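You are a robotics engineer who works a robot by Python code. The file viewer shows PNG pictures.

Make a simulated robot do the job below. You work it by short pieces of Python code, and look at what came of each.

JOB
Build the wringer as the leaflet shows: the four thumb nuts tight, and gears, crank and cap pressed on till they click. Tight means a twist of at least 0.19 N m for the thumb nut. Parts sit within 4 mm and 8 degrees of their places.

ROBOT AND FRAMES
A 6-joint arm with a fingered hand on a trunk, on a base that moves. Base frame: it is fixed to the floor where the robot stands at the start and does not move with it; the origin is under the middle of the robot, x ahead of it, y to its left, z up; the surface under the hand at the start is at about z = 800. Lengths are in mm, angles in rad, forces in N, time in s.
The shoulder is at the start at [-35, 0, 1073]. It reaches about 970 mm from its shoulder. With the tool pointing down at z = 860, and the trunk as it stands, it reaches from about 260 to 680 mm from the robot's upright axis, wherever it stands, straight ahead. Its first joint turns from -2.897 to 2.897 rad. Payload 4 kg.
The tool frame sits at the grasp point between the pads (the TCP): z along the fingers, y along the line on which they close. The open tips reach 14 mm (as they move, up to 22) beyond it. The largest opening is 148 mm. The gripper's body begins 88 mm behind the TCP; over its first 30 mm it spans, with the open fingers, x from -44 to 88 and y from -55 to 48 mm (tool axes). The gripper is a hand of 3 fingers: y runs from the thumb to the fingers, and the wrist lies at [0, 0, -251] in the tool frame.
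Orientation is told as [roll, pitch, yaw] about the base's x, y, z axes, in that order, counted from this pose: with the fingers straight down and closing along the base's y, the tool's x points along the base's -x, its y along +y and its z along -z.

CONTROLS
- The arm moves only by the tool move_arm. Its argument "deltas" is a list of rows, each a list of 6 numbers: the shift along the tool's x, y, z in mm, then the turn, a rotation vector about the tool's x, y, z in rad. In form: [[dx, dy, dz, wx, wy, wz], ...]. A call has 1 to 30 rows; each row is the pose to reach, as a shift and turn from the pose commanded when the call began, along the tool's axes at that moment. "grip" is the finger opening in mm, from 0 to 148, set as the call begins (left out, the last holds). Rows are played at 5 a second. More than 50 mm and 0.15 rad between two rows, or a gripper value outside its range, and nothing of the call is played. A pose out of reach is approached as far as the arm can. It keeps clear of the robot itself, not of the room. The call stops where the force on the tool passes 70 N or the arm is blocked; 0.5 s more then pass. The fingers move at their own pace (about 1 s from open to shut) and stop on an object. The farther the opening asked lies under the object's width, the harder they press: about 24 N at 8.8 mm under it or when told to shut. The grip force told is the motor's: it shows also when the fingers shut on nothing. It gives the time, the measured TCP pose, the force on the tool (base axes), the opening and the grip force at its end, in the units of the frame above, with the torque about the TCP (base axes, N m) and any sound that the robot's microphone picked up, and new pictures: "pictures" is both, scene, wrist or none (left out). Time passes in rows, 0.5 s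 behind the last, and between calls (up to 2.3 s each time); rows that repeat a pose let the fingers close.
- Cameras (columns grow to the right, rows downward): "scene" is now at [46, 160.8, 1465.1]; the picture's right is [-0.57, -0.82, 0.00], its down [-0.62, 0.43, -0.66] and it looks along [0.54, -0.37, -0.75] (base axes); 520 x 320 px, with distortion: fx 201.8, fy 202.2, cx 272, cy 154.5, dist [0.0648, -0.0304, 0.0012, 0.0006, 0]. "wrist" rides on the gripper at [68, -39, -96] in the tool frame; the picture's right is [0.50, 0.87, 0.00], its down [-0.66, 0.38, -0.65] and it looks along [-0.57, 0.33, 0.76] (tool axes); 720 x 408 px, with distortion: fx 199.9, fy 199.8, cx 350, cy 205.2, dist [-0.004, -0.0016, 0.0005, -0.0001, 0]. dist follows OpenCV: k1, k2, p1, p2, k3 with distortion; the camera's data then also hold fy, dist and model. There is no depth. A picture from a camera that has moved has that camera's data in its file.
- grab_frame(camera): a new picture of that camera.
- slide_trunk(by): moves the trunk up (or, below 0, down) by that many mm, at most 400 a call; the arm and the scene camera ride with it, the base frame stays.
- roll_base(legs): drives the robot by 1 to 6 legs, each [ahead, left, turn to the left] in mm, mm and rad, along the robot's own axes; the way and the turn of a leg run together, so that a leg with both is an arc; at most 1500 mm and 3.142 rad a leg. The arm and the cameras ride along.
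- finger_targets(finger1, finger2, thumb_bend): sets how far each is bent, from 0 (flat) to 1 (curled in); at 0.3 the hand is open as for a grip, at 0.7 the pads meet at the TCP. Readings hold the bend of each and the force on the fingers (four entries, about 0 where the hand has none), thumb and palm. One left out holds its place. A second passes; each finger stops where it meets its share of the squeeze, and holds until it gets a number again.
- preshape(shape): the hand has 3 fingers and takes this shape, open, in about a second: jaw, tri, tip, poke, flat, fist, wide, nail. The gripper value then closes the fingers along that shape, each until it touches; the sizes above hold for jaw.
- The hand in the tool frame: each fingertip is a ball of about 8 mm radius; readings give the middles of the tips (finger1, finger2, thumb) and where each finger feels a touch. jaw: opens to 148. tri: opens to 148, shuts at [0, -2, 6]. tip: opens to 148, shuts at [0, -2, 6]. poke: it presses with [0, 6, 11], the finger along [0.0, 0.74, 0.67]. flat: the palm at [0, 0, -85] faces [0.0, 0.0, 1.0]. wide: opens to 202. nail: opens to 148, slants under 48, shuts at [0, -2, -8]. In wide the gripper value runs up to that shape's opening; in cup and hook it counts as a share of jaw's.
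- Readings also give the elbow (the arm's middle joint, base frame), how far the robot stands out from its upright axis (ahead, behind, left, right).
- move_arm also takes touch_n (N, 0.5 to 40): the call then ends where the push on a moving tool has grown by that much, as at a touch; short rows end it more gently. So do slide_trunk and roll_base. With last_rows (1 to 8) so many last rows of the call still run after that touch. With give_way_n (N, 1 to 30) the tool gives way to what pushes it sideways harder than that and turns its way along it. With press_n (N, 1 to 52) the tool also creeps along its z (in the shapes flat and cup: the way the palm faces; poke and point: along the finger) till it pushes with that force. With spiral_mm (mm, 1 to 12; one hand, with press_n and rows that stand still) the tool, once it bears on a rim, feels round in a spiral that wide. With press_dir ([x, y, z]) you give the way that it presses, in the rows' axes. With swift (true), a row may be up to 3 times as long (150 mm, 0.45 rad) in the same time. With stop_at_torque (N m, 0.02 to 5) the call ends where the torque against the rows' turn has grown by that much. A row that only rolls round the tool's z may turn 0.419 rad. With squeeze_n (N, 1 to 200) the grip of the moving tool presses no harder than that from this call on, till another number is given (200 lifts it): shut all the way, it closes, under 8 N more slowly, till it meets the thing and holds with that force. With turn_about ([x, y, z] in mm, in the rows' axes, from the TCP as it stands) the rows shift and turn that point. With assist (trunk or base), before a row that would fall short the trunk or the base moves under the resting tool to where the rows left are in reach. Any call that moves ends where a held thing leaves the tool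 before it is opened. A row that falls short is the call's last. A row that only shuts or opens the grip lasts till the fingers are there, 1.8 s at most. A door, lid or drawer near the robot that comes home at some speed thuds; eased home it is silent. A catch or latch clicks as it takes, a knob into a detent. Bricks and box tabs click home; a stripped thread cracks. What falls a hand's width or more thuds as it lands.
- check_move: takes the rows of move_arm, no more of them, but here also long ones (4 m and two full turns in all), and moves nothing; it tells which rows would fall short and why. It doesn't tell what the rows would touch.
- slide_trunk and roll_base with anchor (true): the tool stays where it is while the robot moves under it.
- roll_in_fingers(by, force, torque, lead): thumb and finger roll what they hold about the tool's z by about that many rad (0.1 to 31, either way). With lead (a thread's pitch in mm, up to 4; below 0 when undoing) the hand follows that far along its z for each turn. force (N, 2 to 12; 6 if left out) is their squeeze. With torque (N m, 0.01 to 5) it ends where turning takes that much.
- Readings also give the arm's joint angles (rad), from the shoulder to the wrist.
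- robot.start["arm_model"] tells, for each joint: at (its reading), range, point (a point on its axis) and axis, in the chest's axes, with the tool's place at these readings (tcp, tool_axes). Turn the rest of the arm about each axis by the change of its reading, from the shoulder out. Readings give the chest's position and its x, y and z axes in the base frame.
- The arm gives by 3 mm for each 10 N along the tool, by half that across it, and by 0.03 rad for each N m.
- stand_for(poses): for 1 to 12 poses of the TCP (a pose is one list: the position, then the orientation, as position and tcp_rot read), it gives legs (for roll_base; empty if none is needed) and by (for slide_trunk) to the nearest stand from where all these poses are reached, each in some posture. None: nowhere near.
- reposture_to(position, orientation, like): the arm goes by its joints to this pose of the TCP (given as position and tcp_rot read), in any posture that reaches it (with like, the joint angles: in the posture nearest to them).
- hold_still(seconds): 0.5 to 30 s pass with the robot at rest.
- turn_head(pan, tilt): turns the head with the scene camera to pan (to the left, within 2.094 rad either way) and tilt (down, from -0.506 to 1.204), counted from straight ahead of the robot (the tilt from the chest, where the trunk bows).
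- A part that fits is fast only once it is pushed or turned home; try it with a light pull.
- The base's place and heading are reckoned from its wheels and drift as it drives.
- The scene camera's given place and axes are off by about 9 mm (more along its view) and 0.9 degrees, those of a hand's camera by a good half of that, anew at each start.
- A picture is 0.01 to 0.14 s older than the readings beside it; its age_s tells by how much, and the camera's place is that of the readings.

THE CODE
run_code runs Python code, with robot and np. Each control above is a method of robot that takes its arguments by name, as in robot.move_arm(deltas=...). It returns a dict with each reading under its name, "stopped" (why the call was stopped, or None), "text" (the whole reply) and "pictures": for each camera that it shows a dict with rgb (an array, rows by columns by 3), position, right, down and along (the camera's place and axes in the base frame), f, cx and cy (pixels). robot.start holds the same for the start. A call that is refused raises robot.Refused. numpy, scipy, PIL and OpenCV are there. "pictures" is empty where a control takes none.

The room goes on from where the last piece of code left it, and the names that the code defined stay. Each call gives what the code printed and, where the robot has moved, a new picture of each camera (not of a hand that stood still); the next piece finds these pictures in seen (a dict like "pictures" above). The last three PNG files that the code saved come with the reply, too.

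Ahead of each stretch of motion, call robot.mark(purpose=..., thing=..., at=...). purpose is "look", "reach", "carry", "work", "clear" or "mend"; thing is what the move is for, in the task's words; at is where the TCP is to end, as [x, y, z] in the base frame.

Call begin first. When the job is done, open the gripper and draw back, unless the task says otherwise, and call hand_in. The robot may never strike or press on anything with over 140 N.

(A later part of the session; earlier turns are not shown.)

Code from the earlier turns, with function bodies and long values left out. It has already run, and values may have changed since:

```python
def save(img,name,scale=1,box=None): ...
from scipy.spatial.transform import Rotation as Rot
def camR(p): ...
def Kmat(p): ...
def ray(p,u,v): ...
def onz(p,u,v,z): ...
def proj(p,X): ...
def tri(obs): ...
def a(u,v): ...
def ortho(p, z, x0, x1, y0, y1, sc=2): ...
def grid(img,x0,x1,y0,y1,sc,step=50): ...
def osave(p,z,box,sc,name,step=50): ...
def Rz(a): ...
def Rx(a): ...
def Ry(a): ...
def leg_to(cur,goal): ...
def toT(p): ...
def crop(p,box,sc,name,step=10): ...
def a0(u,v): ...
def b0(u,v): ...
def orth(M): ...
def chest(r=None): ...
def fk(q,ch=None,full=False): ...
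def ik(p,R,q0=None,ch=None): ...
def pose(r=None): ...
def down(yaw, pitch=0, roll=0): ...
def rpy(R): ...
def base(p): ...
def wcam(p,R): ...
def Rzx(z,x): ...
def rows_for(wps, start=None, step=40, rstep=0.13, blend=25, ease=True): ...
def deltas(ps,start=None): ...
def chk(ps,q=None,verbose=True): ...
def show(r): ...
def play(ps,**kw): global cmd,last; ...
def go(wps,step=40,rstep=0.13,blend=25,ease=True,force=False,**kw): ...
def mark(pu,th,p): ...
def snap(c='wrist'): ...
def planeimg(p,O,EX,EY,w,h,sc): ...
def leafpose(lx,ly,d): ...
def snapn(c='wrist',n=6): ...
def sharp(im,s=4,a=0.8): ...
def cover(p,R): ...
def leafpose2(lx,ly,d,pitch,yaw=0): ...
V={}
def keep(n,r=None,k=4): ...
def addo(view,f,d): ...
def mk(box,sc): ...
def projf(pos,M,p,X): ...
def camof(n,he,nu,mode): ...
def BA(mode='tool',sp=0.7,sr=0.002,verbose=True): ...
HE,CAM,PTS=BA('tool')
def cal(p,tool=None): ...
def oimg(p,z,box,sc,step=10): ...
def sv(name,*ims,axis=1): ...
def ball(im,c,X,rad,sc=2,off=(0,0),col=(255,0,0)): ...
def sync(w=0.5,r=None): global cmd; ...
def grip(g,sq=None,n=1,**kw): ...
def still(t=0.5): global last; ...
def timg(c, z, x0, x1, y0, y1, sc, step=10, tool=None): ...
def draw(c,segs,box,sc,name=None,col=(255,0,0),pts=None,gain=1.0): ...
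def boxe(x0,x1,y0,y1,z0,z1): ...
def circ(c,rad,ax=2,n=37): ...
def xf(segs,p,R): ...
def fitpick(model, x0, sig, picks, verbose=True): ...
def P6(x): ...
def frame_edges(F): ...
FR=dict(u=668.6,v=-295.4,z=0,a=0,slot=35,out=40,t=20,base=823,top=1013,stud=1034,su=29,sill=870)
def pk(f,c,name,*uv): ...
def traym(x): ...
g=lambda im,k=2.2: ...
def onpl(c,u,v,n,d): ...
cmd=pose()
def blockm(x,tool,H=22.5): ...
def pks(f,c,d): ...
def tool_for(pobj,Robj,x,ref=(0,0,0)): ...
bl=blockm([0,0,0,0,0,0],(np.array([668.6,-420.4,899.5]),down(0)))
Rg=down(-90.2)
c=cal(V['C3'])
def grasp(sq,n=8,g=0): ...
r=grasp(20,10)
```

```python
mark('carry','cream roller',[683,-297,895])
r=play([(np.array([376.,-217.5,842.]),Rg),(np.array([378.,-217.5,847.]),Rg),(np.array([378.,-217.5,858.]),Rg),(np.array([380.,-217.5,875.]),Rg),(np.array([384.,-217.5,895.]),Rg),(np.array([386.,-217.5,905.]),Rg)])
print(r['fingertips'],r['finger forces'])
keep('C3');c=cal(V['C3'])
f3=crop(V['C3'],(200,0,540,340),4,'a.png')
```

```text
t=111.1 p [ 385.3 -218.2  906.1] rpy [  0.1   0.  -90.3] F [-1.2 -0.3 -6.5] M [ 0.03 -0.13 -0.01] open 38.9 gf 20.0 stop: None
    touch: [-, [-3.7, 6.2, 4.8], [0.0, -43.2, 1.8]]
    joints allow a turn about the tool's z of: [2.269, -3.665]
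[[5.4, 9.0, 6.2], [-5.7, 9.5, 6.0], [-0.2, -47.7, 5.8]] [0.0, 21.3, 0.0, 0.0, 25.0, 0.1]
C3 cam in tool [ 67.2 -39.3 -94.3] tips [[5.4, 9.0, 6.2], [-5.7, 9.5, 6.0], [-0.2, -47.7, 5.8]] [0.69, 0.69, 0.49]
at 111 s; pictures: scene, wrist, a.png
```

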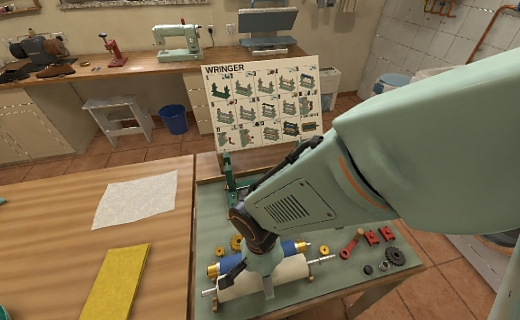

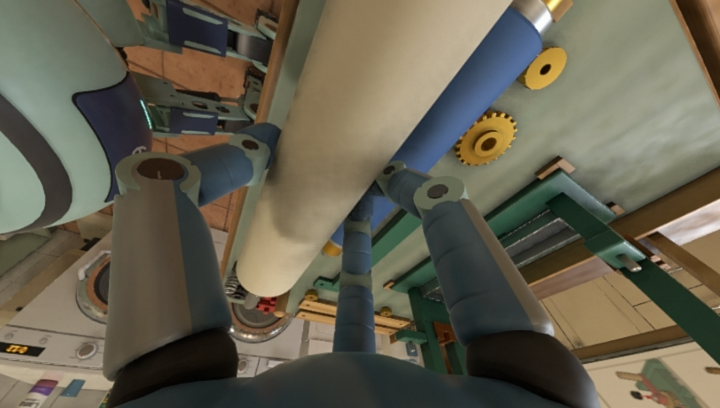

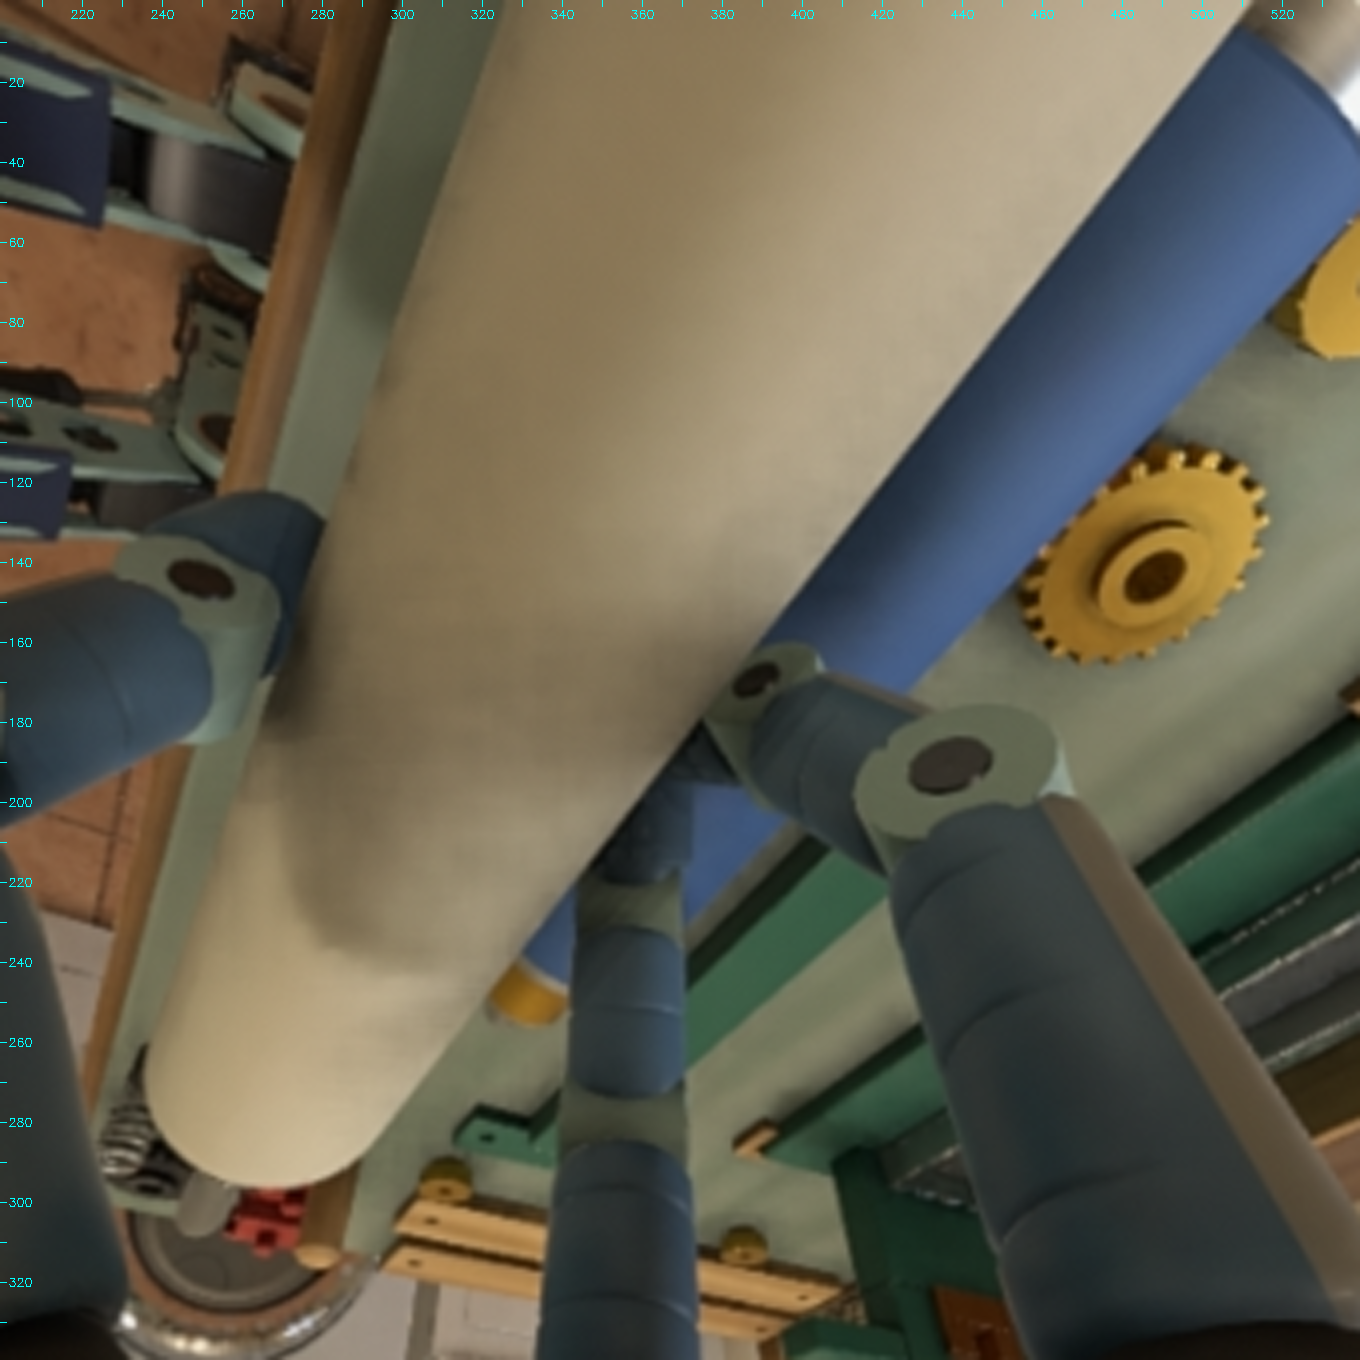

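```python
def rollm(x,tool,c,ends=((-104.5,25),(-186,5.5))):
    # x: centre xyz in tool, pitch (about y), yaw (about z) in deg ; axis along tool x
    tp,tR=tool;R=tR@Rot.from_rotvec(np.radians([0,x[3],x[4]])).as_matrix();p=tp+tR@np.array(x[:3]);a_=R[:,0]
    d=c['position']-p;d=d-a_*(d@a_);L=np.linalg.norm(d);d/=L;n=np.cross(a_,d);rad=25.;out={}
    for k,sg in(('l',-1),('r',1)):
        o=rad*(d*rad/L+sg*n*np.sqrt(1-(rad/L)**2))*1.0
        if (tR.T@n)[1]*sg*(1 if k=='r' else -1)<0: o=rad*(d*rad/L-sg*n*np.sqrt(1-(rad/L)**2))
        out[k]=np.array([p+o-104.5*a_,p+o+95*a_])
    for i,(e,rr) in enumerate(ends): out['e%d'%i]=circ((e,0,0),rr,0,73)@R.T+p
    out['c']=p;out['a']=a_;out['R']=R
    return out
tool=V['C3']['tool']
picks=pk(f3,c,'l',(497,5),(440,180),(385,360),(335,500),(230,790),(170,980))+pk(f3,c,'r',(1243,5),(1100,195),(950,390),(800,590),(620,815),(500,975),(400,1105))+pk(f3,c,'e0',(148,1100),(175,1155),(240,1184),(320,1180),(370,1143))
xr=fitpick(lambda x:rollm(x,tool,c),[2.5,-18,2,0,0],[5,5,5,5,5],picks)
m=rollm(xr,tool,c);print(m['c'],m['a'])
draw(c,[m[k] for k in('l','r','e0','e1')],(200,0,540,340),4,'a.png')
```

```text
x [  1.96 -18.93  -2.63   0.15   0.1 ] 
sd [1.79 0.09 0.29 0.27 0.1 ] 
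res [-0.8 -0.1  1.4  0.8 -1.  -0.1 -0.4  0.2  0.1  0.9 -0.6  0.  -0.  -0.4  0.7 -0.4  0.2 -0.1]
[ 366.418 -216.121  908.71 ] [0.008 1.    0.003]
at 111 s; pictures: a.png
```

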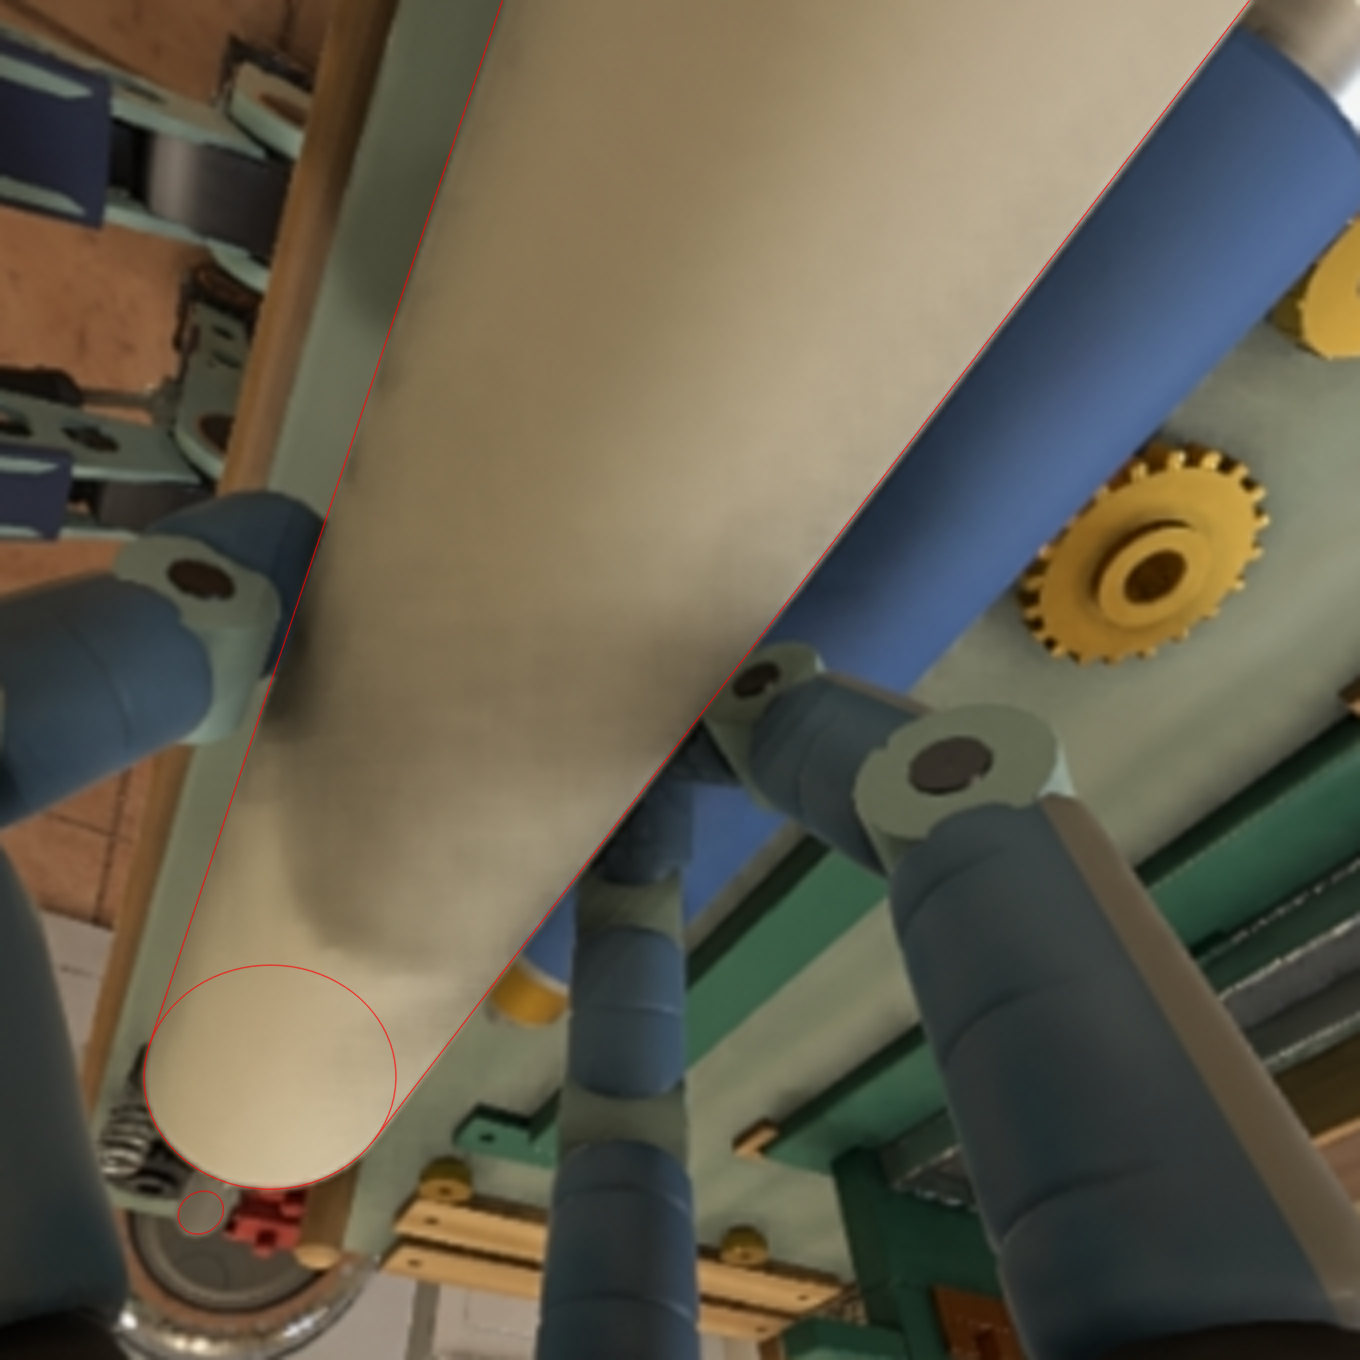

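```python
xr[0]=2.2
def tool_roll(pc,xr,yaw=-90):
    R=Rot.from_rotvec(np.radians([0,xr[3],xr[4]])).as_matrix();Rt=down(yaw)@R.T
    return np.array(pc,float)-Rt@np.array(xr[:3]),Rt
sync(.5)
T=lambda z,du=0:tool_roll([668.6+du,-295.4,z],xr)
r=go([(np.array([470,-245,1030.]),Rg),T(1062,-70),T(1060),T(1000),T(925)],blend=25,step=32)
sync(.4);print(r['fingertips'],r['finger forces'])
keep('C4');c=cal(V['C4']);tool=V['C4']['tool'];m=rollm(xr,tool,c);print(m['c'],m['a'])
draw(c,[m[k] for k in('l','r','e0','e1')]+bl['all'],(200,0,540,340),4,'a.png');f3=mk((200,0),4)
sv('b.png',oimg(cal(V['B2']),841,(330,470,-130,-60),8,5),oimg(cal(V['B3']),841,(330,470,-130,-60),8,5))
sv('c.png',oimg(cal(V['B8']),841,(330,470,-420,-300),5,5),oimg(cal(V['A7']),841,(330,470,-420,-300),5,5))
print([cal(V[k])['position'].round() for k in('B2','B3','B8','A7')])
```

```text
rows 18 ik err 0.0 margins [2.34 1.46 0.25 2.72 0.68 2.37] qend [-0.15  0.6   0.    1.33 -0.03  1.04  0.16]
t=115.2 p [ 688.  -298.3  920.1] rpy [  0.1   0.2 -89.8] F [-0.2 -0.2 -6. ] M [-0.03 -0.14  0.03] open 39.3 gf 19.7 stop: None
    touch: [-, -, [-0.4, -44.0, 1.7]]
    joints allow a turn about the tool's z of: [2.793, -3.142]
[[5.2, 7.6, 5.8], [-5.8, 8.1, 5.1], [0.2, -47.2, 6.2]] [0.0, 0.0, 0.1, 0.0, 24.8, 0.0]
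C4 cam in tool [ 67.9 -39.5 -96.6] tips [[5.2, 7.6, 5.8], [-5.8, 8.1, 5.1], [0.2, -47.2, 6.2]] [0.7, 0.69, 0.49]
[ 669.103 -296.167  922.698] [-0.001  1.     0.006]
[array([461.,  -1., 930.]), array([461.,  -3., 993.]), array([ 480., -554., 1000.]), array([ 653., -234., 1111.])]
at 115 s; pictures: scene, wrist, a.png, b.png, c.png
```

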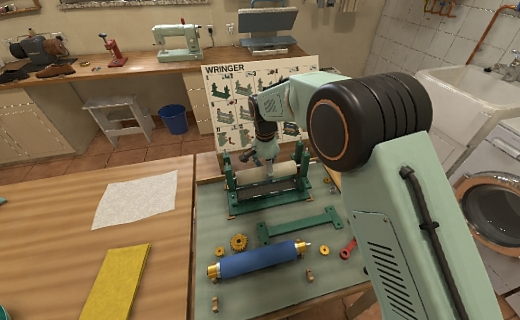

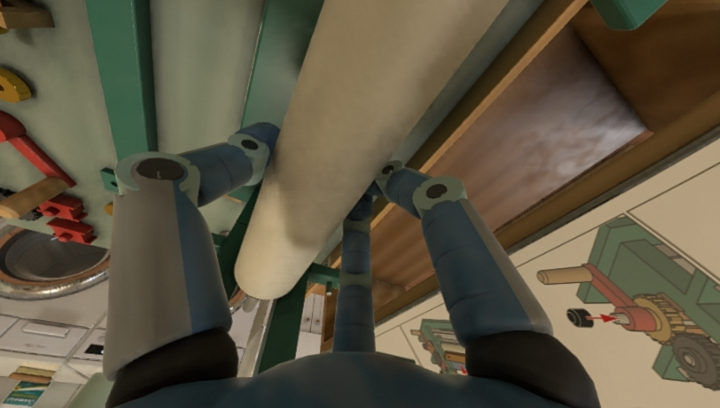

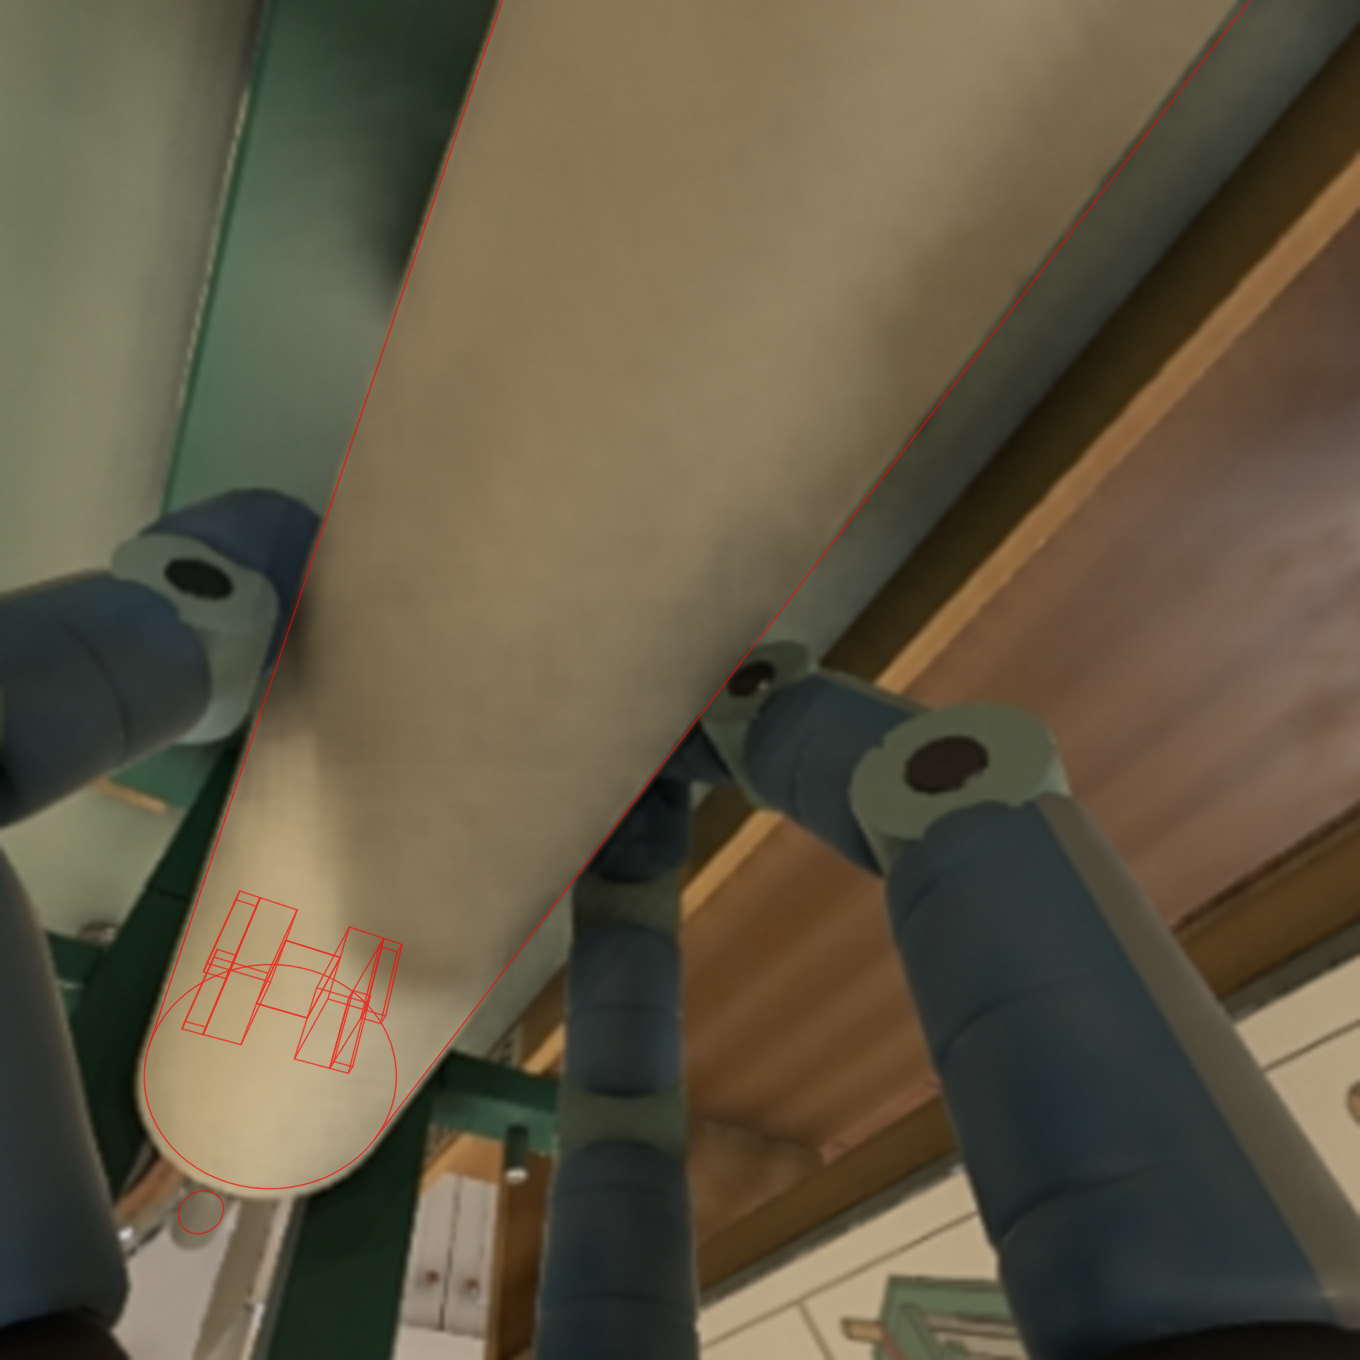

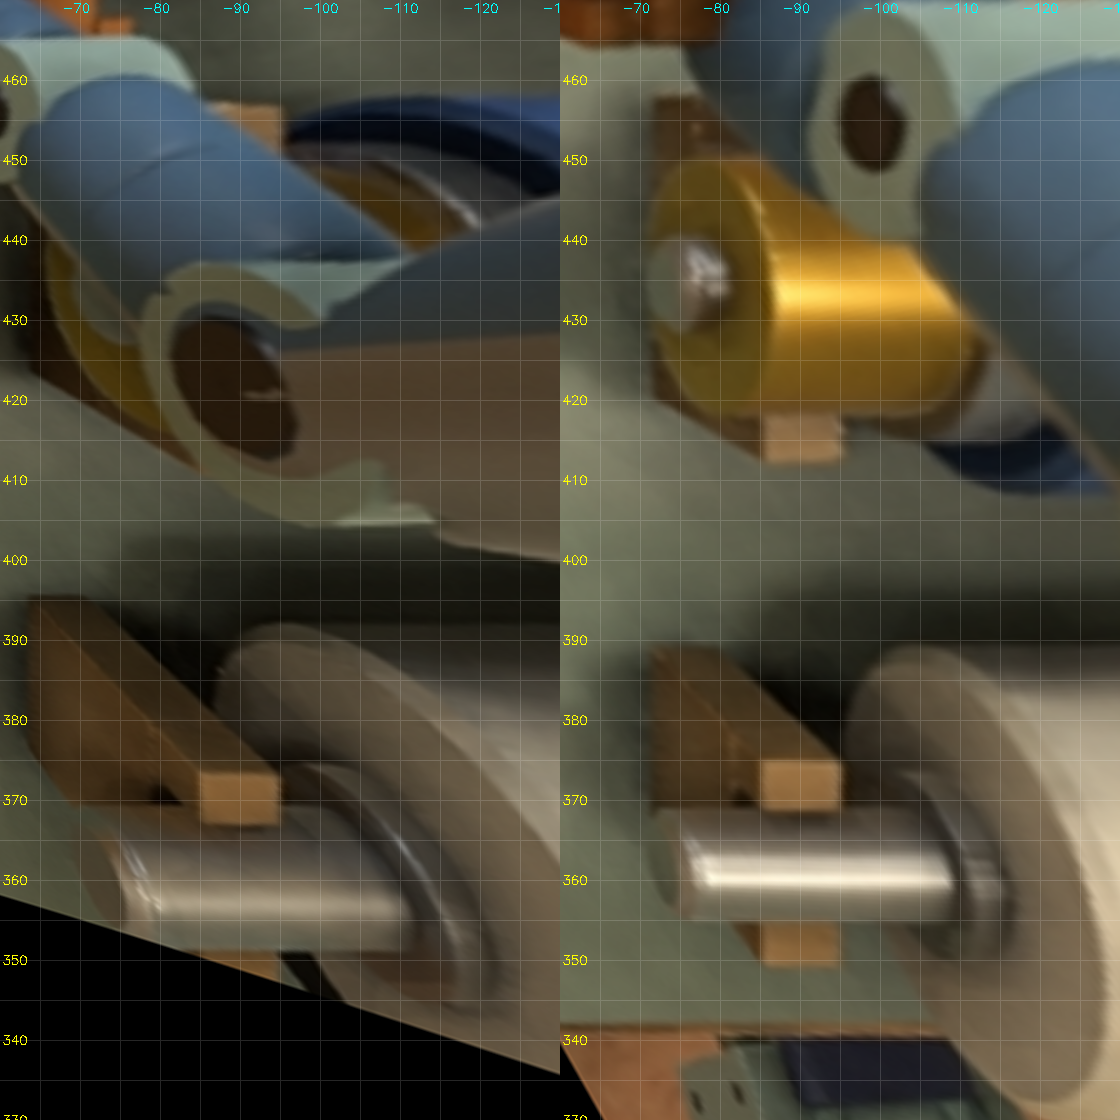

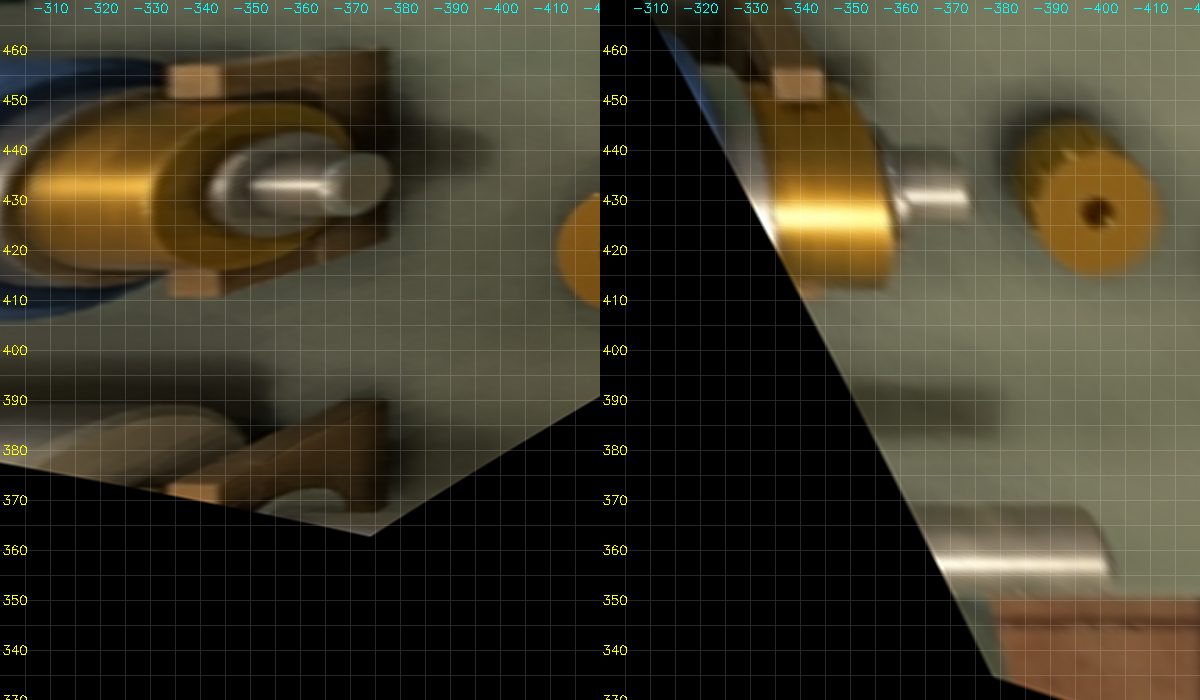

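```python
p=cmd[0]+[0,0.4,0];Rc=Rx(np.radians(0.5))@cmd[1]
r=play([(np.array([p[0],p[1],z]),Rc) for z in(914,907,902,898,895,892,889,886,884)],touch_n=7)
print(r['fingertips'],r['finger forces'])
keep('C5');c=cal(V['C5']);tool=V['C5']['tool'];m=rollm(xr,tool,c);print(m['c'],m['a'])
draw(c,[m[k] for k in('l','r','e0','e1')],(200,0,540,340),4,'a.png');f3=mk((200,0),4)
S8=snapn('scene');draw(CAM['S3']|{'rgb':S8['rgb']},[],(210,130,330,220),11,'b.png',gain=1.3)
```

```text
t=117.3 p [ 688.2 -297.5  893.9] rpy [ -0.1   0.1 -89.9] F [ 0.2  0.1 -3.2] M [-0.01 -0.07 -0.04] open 39.4 gf 20.2 stop: stopped in row 7: the force on the tool changed by as much as was asked; the commanded pose now lies on the row's line, as far along as the tool got
    touch: [-, -, [0.2, -44.1, 0.5]]
    joints allow a turn about the tool's z of: [2.793, -3.142]
    stopped in row 7: the force on the tool changed by as much as was asked; the commanded pose now lies on the row's line, as far along as the tool got
[[4.3, 7.4, 5.6], [-5.8, 8.1, 5.1], [0.2, -47.2, 6.2]] [0.0, 0.0, 0.1, 0.0, 24.9, 0.0]
C5 cam in tool [ 67.6 -39.5 -97.3] tips [[4.3, 7.4, 5.6], [-5.8, 8.1, 5.1], [0.2, -47.2, 6.2]] [0.7, 0.7, 0.49]
[ 669.254 -295.332  896.552] [0.001 1.    0.005]
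at 117 s; pictures: scene, wrist, a.png, b.png
```

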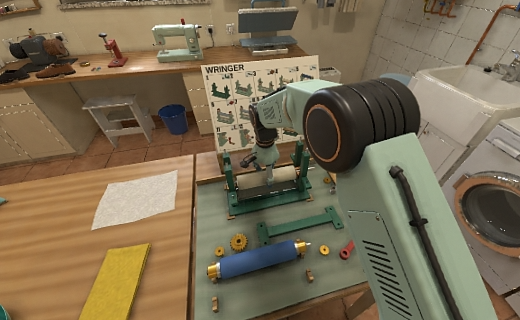

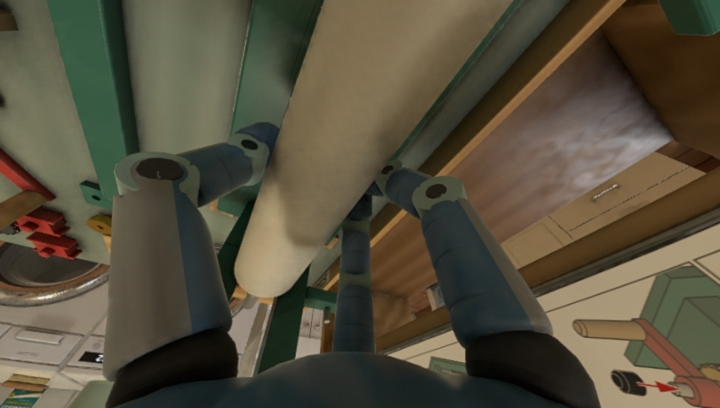

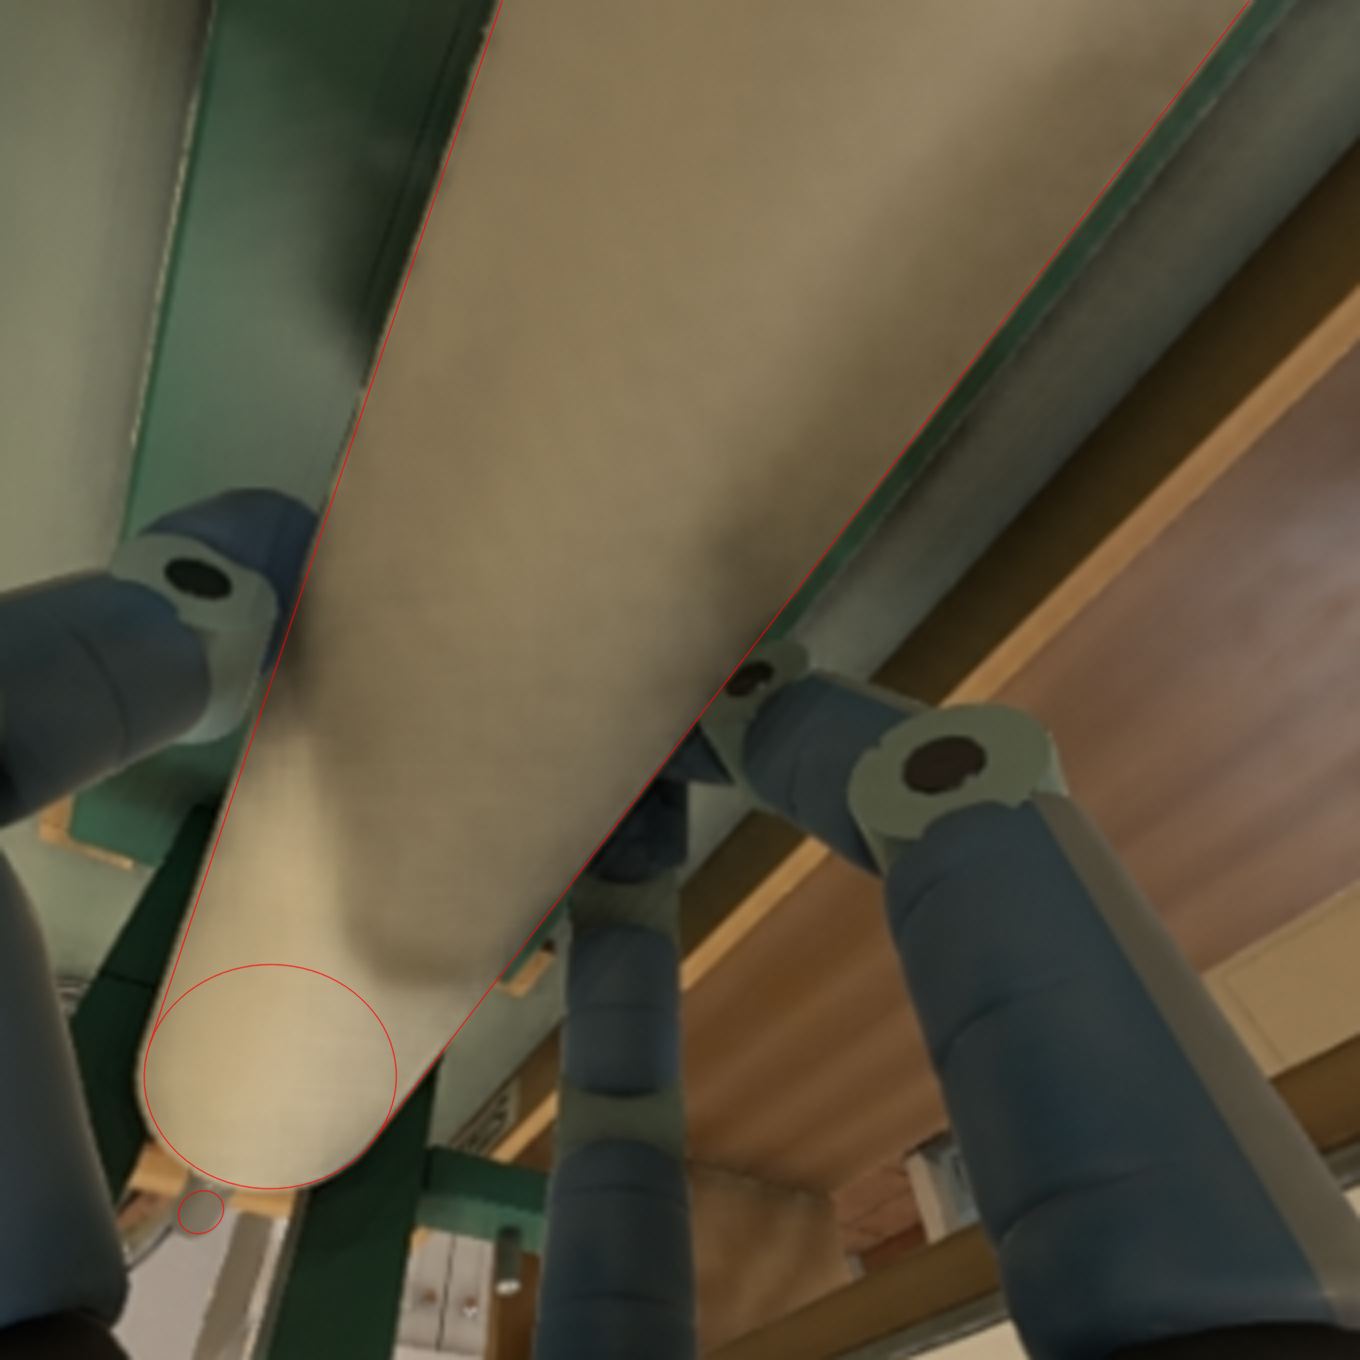

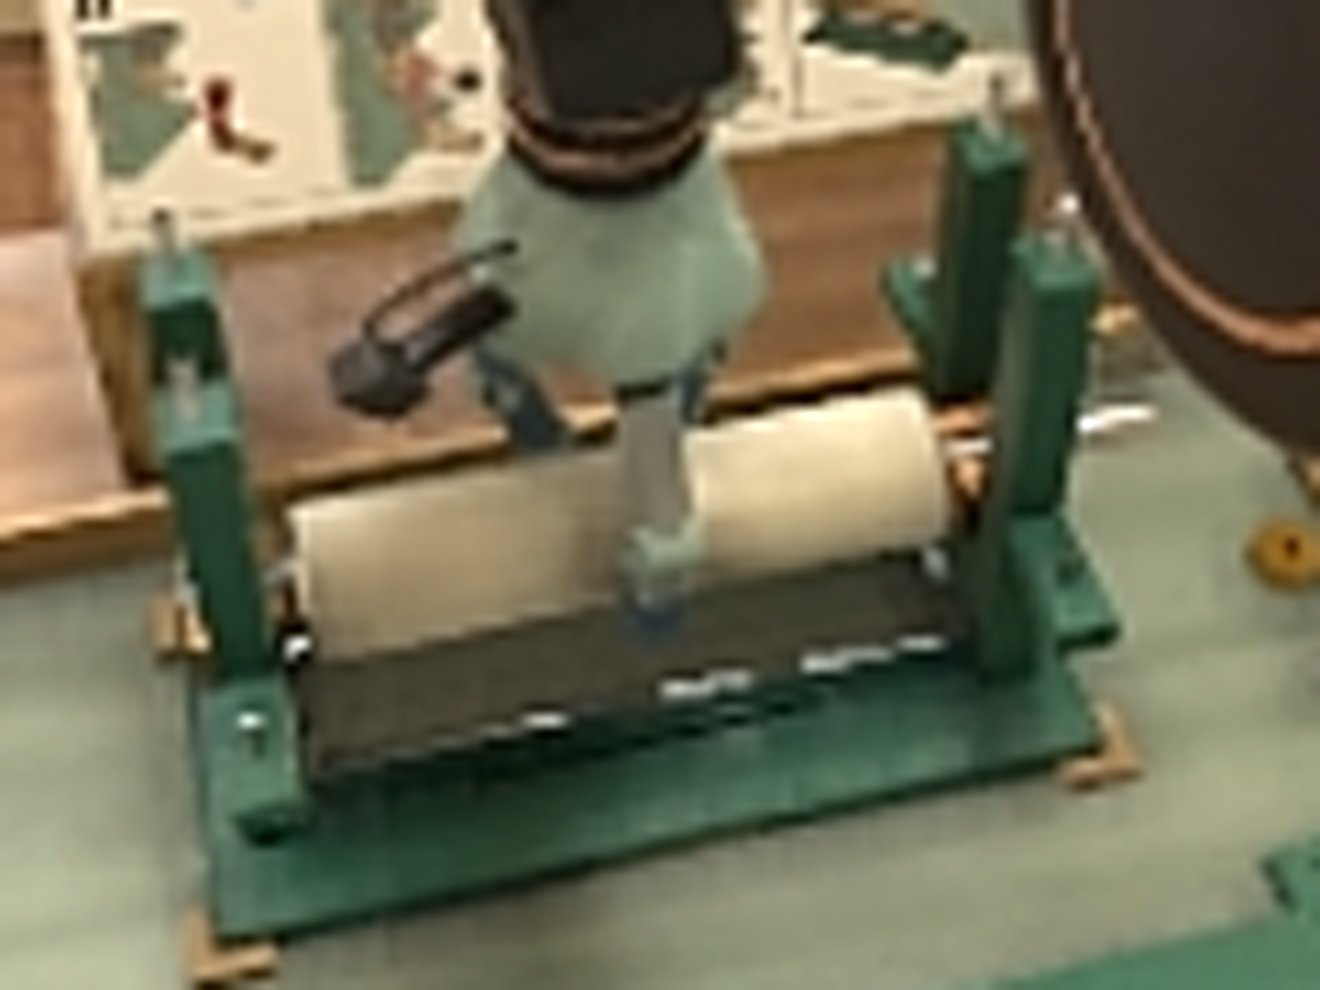

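```python
mark('clear','cream roller',[688,-297,950])
r=play([cmd]*2,grip=88)
keep('C6');c=cal(V['C6'])
sync(1)
Rg=down(-90.3)
mark('reach','blue roller',[446,-216,841])
r=go([(cmd[0]+[0,0,62],cmd[1]),(np.array([540,-285,955.]),down(-90)),(np.array([446,-215.5,930.]),Rg),(np.array([446,-215.5,892.]),Rg)],blend=35,step=42)
sync(.5)
keep('D1');c=cal(V['D1'])
sv('a.png',oimg(c,841,(390,490,-420,-130),4.5,5))
draw(c,frame_edges(FR)+bl['all']+[circ((668.6,-295.4+d,895.5),rr,1) for d,rr in((-104.5,25),(104.5,25))],(330,150,660,380),4,'b.png',gain=1.3)
```

```text
t=118.5 p [ 688.2 -297.5  893.6] rpy [ -0.2   0.1 -89.8] F [ 0.2  0.1 -0.3] M [ 0.01 -0.01  0.03] open 89.1 gf 0.0 stop: None
    mean force: [-0.53, -0.23, -1.14]
    joints allow a turn about the tool's z of: [2.793, -3.142]
C6 cam in tool [ 67.6 -39.6 -97.4] tips [[46.1, 26.1, 6.0], [-44.4, 26.0, 6.0], [0.6, -51.6, 6.3]] [0.46, 0.46, 0.46]
rows 10 ik err 0.0 margins [2.4  1.44 0.38 2.73 0.92 2.43] qend [-0.46  0.22  0.    2.18 -0.13  0.6   0.57]
t=121.0 p [ 445.3 -215.1  894.2] rpy [  0.1   0.3 -90.3] F [-0.9  0.2  0. ] M [ 0.04 -0.01  0.01] open 88.8 gf 0.0 stop: None
    joints allow a turn about the tool's z of: [2.443, -3.491]
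D1 cam in tool [ 67.4 -39.4 -94.9] tips [[44.8, 25.8, 6.5], [-44.4, 26.0, 6.0], [0.6, -51.6, 6.3]] [0.46, 0.46, 0.46]
at 121 s; pictures: scene, wrist, a.png, b.png
```

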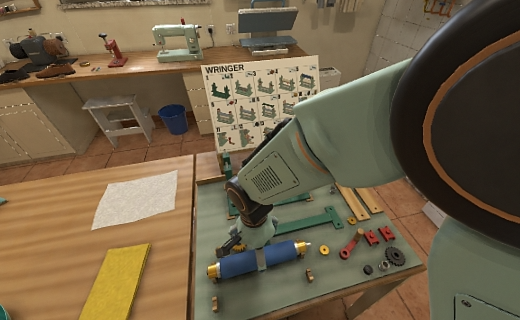

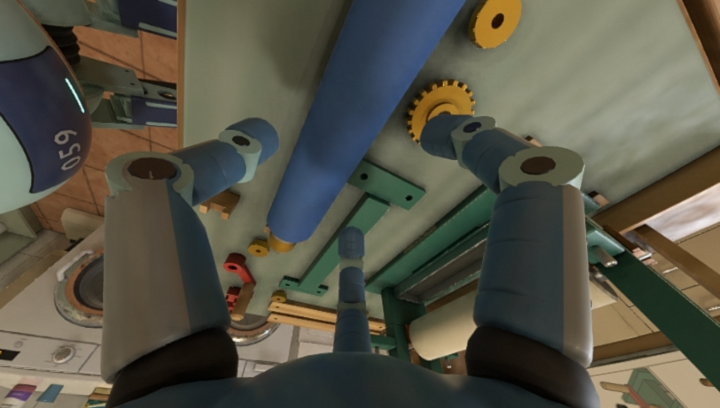

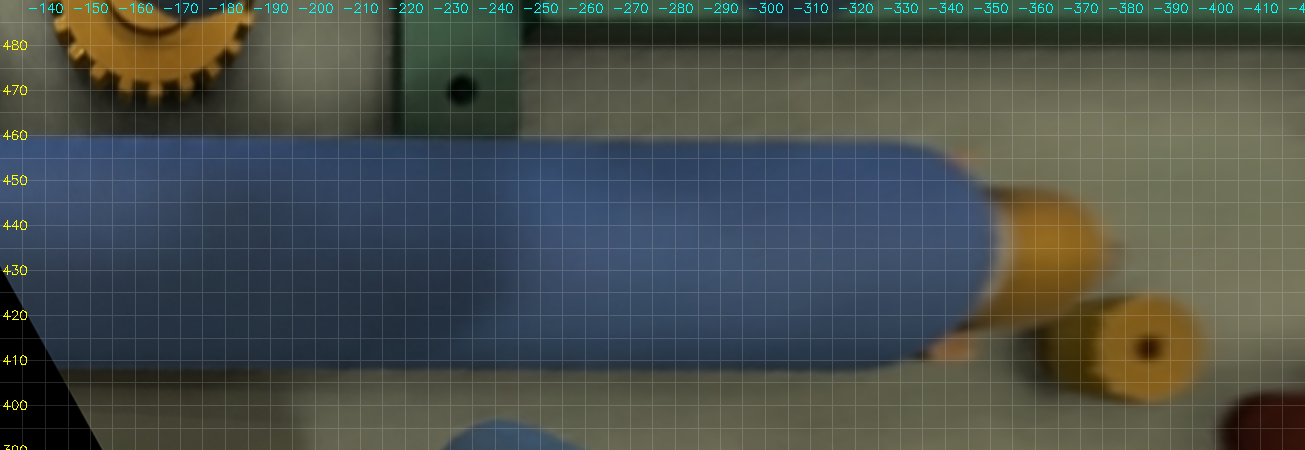

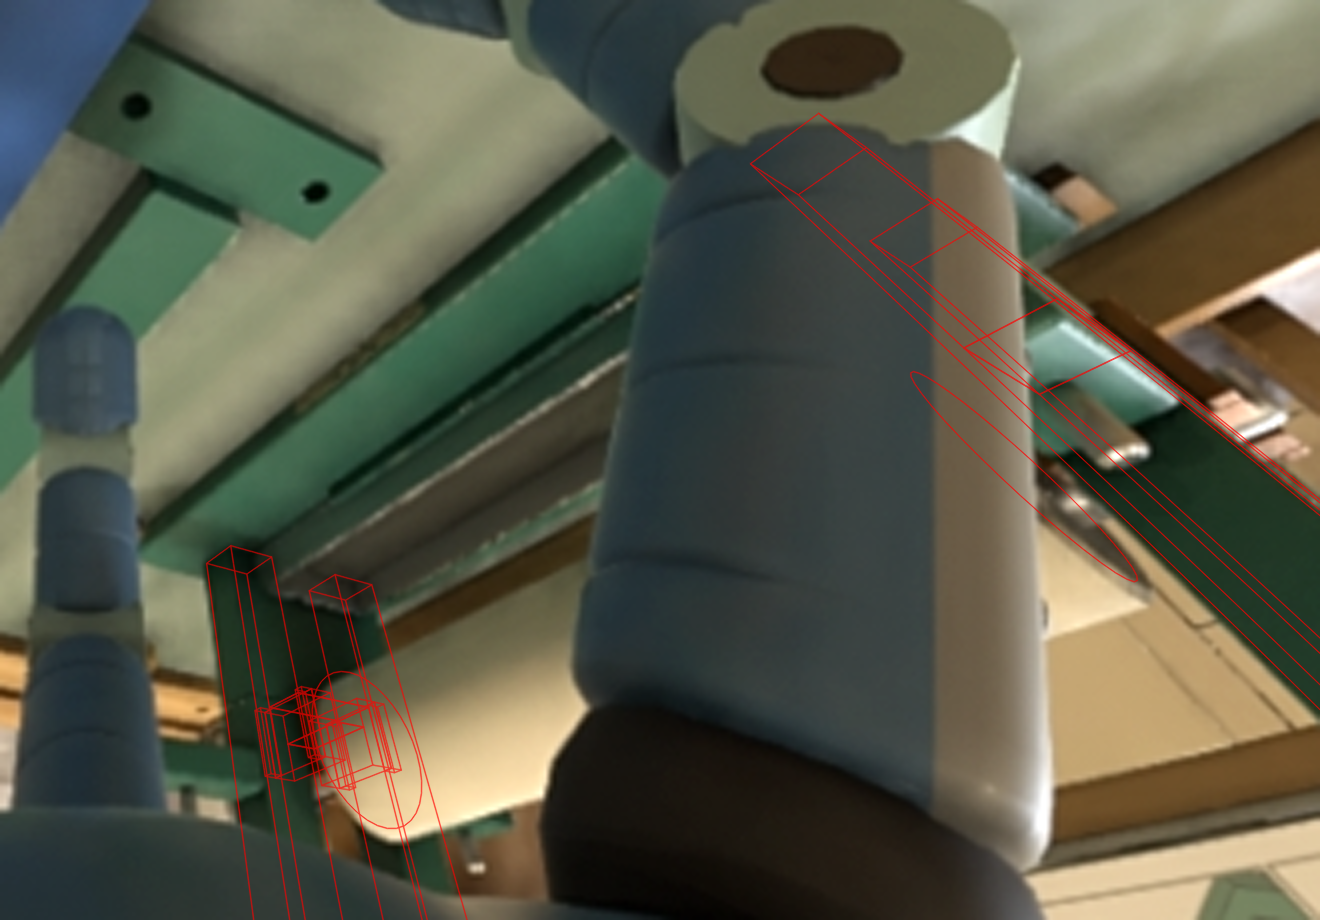

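```python
Rg=down(-90.35)
p=np.array([445.5,-216,840.])
r=go([(p,Rg)],step=20)
r=play([(p+[d,0,0],Rg) for d in(0,0,0,0,0,1,2,3,4,4,4,4)],grip=0,squeeze_n=20);print(r['fingertips'],r['finger forces'])
for i in range(4):
    if r['grip_force']>15: break
    r=still(0.6)
```

```text
rows 4 ik err 0.0 margins [2.4  1.7  0.36 2.69 1.43 2.4 ] qend [-0.45  0.34  0.    2.2  -0.17  0.46  0.6 ]
t=122.2 p [ 446.2 -216.1  840.8] rpy [  0.    0.3 -90.3] F [-0.2  0.6  0.8] M [0.   0.01 0.  ] open 88.8 gf 0.0 stop: None
    joints allow a turn about the tool's z of: [2.443, -3.491]
t=126.1 p [ 451.8 -214.8  840.5] rpy [  0.1   0.5 -90.3] F [ 4.2 -0.2 -0.1] M [-0.01 -0.01  0.03] open 42.6 gf 0.7 stop: None
    mean force: [3.21, 1.02, -0.03]
    touch: [[12.2, 2.8, 5.0], [-12.6, 4.2, 4.9], [1.0, -45.6, 2.8]]
    joints allow a turn about the tool's z of: [2.443, -3.491]
[[11.0, 9.5, 9.2], [-11.1, 8.4, 8.6], [0.5, -51.0, 5.7]] [3.3, 3.0, 0.0, 0.1, 1.6, 0.1]
t=126.8 p [ 451.8 -216.   839. ] rpy [  0.1   0.5 -90.3] F [ 5.3  0.5 -0.4] M [ 0.05 -0.06 -0.03] open 40.7 gf 20.6 stop: None
    mean force: [4.84, 1.18, -0.09]
    touch: [[3.5, 4.3, 4.5], [-3.9, 4.2, 4.9], [-0.4, -44.5, 1.4]]
   tips [[5.8, 7.0, 6.3], [-5.8, 7.7, 6.3], [0.2, -49.7, 5.9]] ff [19.0, 19.0, 0.0, 0.0, 18.2, 0.0] [0.7, 0.7, 0.48]
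at 127 s; pictures: scene, wrist
```

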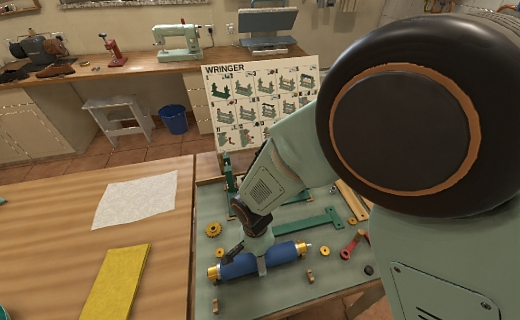

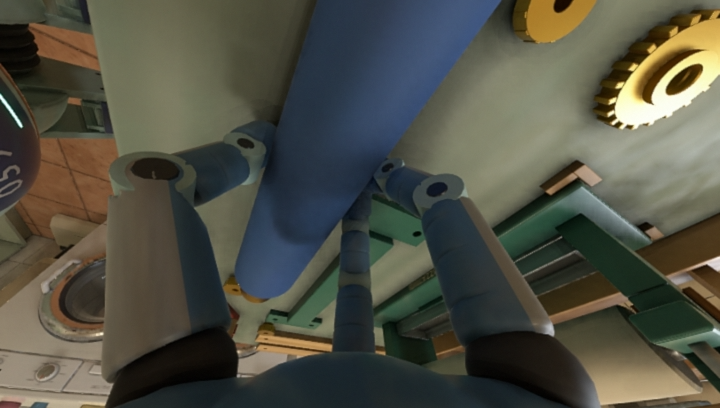

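```python
xb=np.array([1.0,-21,-2.6,0,0])
T=lambda z,du=0:tool_roll([668.6+du,-295.4,z],xb)
mark('carry','blue roller',T(946)[0])
cmd=(cmd[0]+[0.3,0,0],cmd[1])
r=go([(np.array([452.5,-216,850.]),Rg),(np.array([456,-218,900.]),Rg),(np.array([500,-245,1030.]),Rg),T(1066,-70),T(1062),T(1042)],blend=25,step=32)
sync(.5);print(r['fingertips'],r['finger forces'])
keep('D2');c=cal(V['D2']);tool=V['D2']['tool'];m=rollm(xb,tool,c,((-104.5,25),(-136.5,16)));print(m['c'],m['a'])
draw(c,[m[k] for k in('l','r','e0','e1')]+frame_edges(FR),(200,0,540,340),4,'a.png');f3=mk((200,0),4)
S8=snapn('scene');draw(CAM['S3']|{'rgb':S8['rgb']},[],(210,120,330,220),11,'b.png',gain=1.3)
```

```text
rows 15 ik err 0.0 margins [2.42 1.54 0.39 2.71 0.66 2.43] qend [-0.16  0.5   0.    1.16 -0.03  1.31  0.16]
t=130.8 p [ 688.8 -297.3 1039.3] rpy [  0.2   0.3 -89.8] F [-0.4  0.2 -7.9] M [ 0.03 -0.15  0.  ] open 40.7 gf 20.2 stop: None
    touch: [-, -, [-0.4, -46.0, 1.7]]
    joints allow a turn about the tool's z of: [2.793, -3.142]
[[4.9, 7.5, 5.5], [-4.9, 7.3, 5.7], [-0.1, -50.4, 5.9]] [0.0, 0.0, 0.0, 0.1, 21.6, 0.0]
D2 cam in tool [ 68.6 -38.6 -95.1] tips [[4.9, 7.5, 5.5], [-4.9, 7.3, 5.7], [-0.1, -50.4, 5.9]] [0.7, 0.7, 0.47]
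[ 667.773 -296.348 1041.842] [-0.003  1.     0.005]
at 131 s; pictures: scene, wrist, a.png, b.png
```

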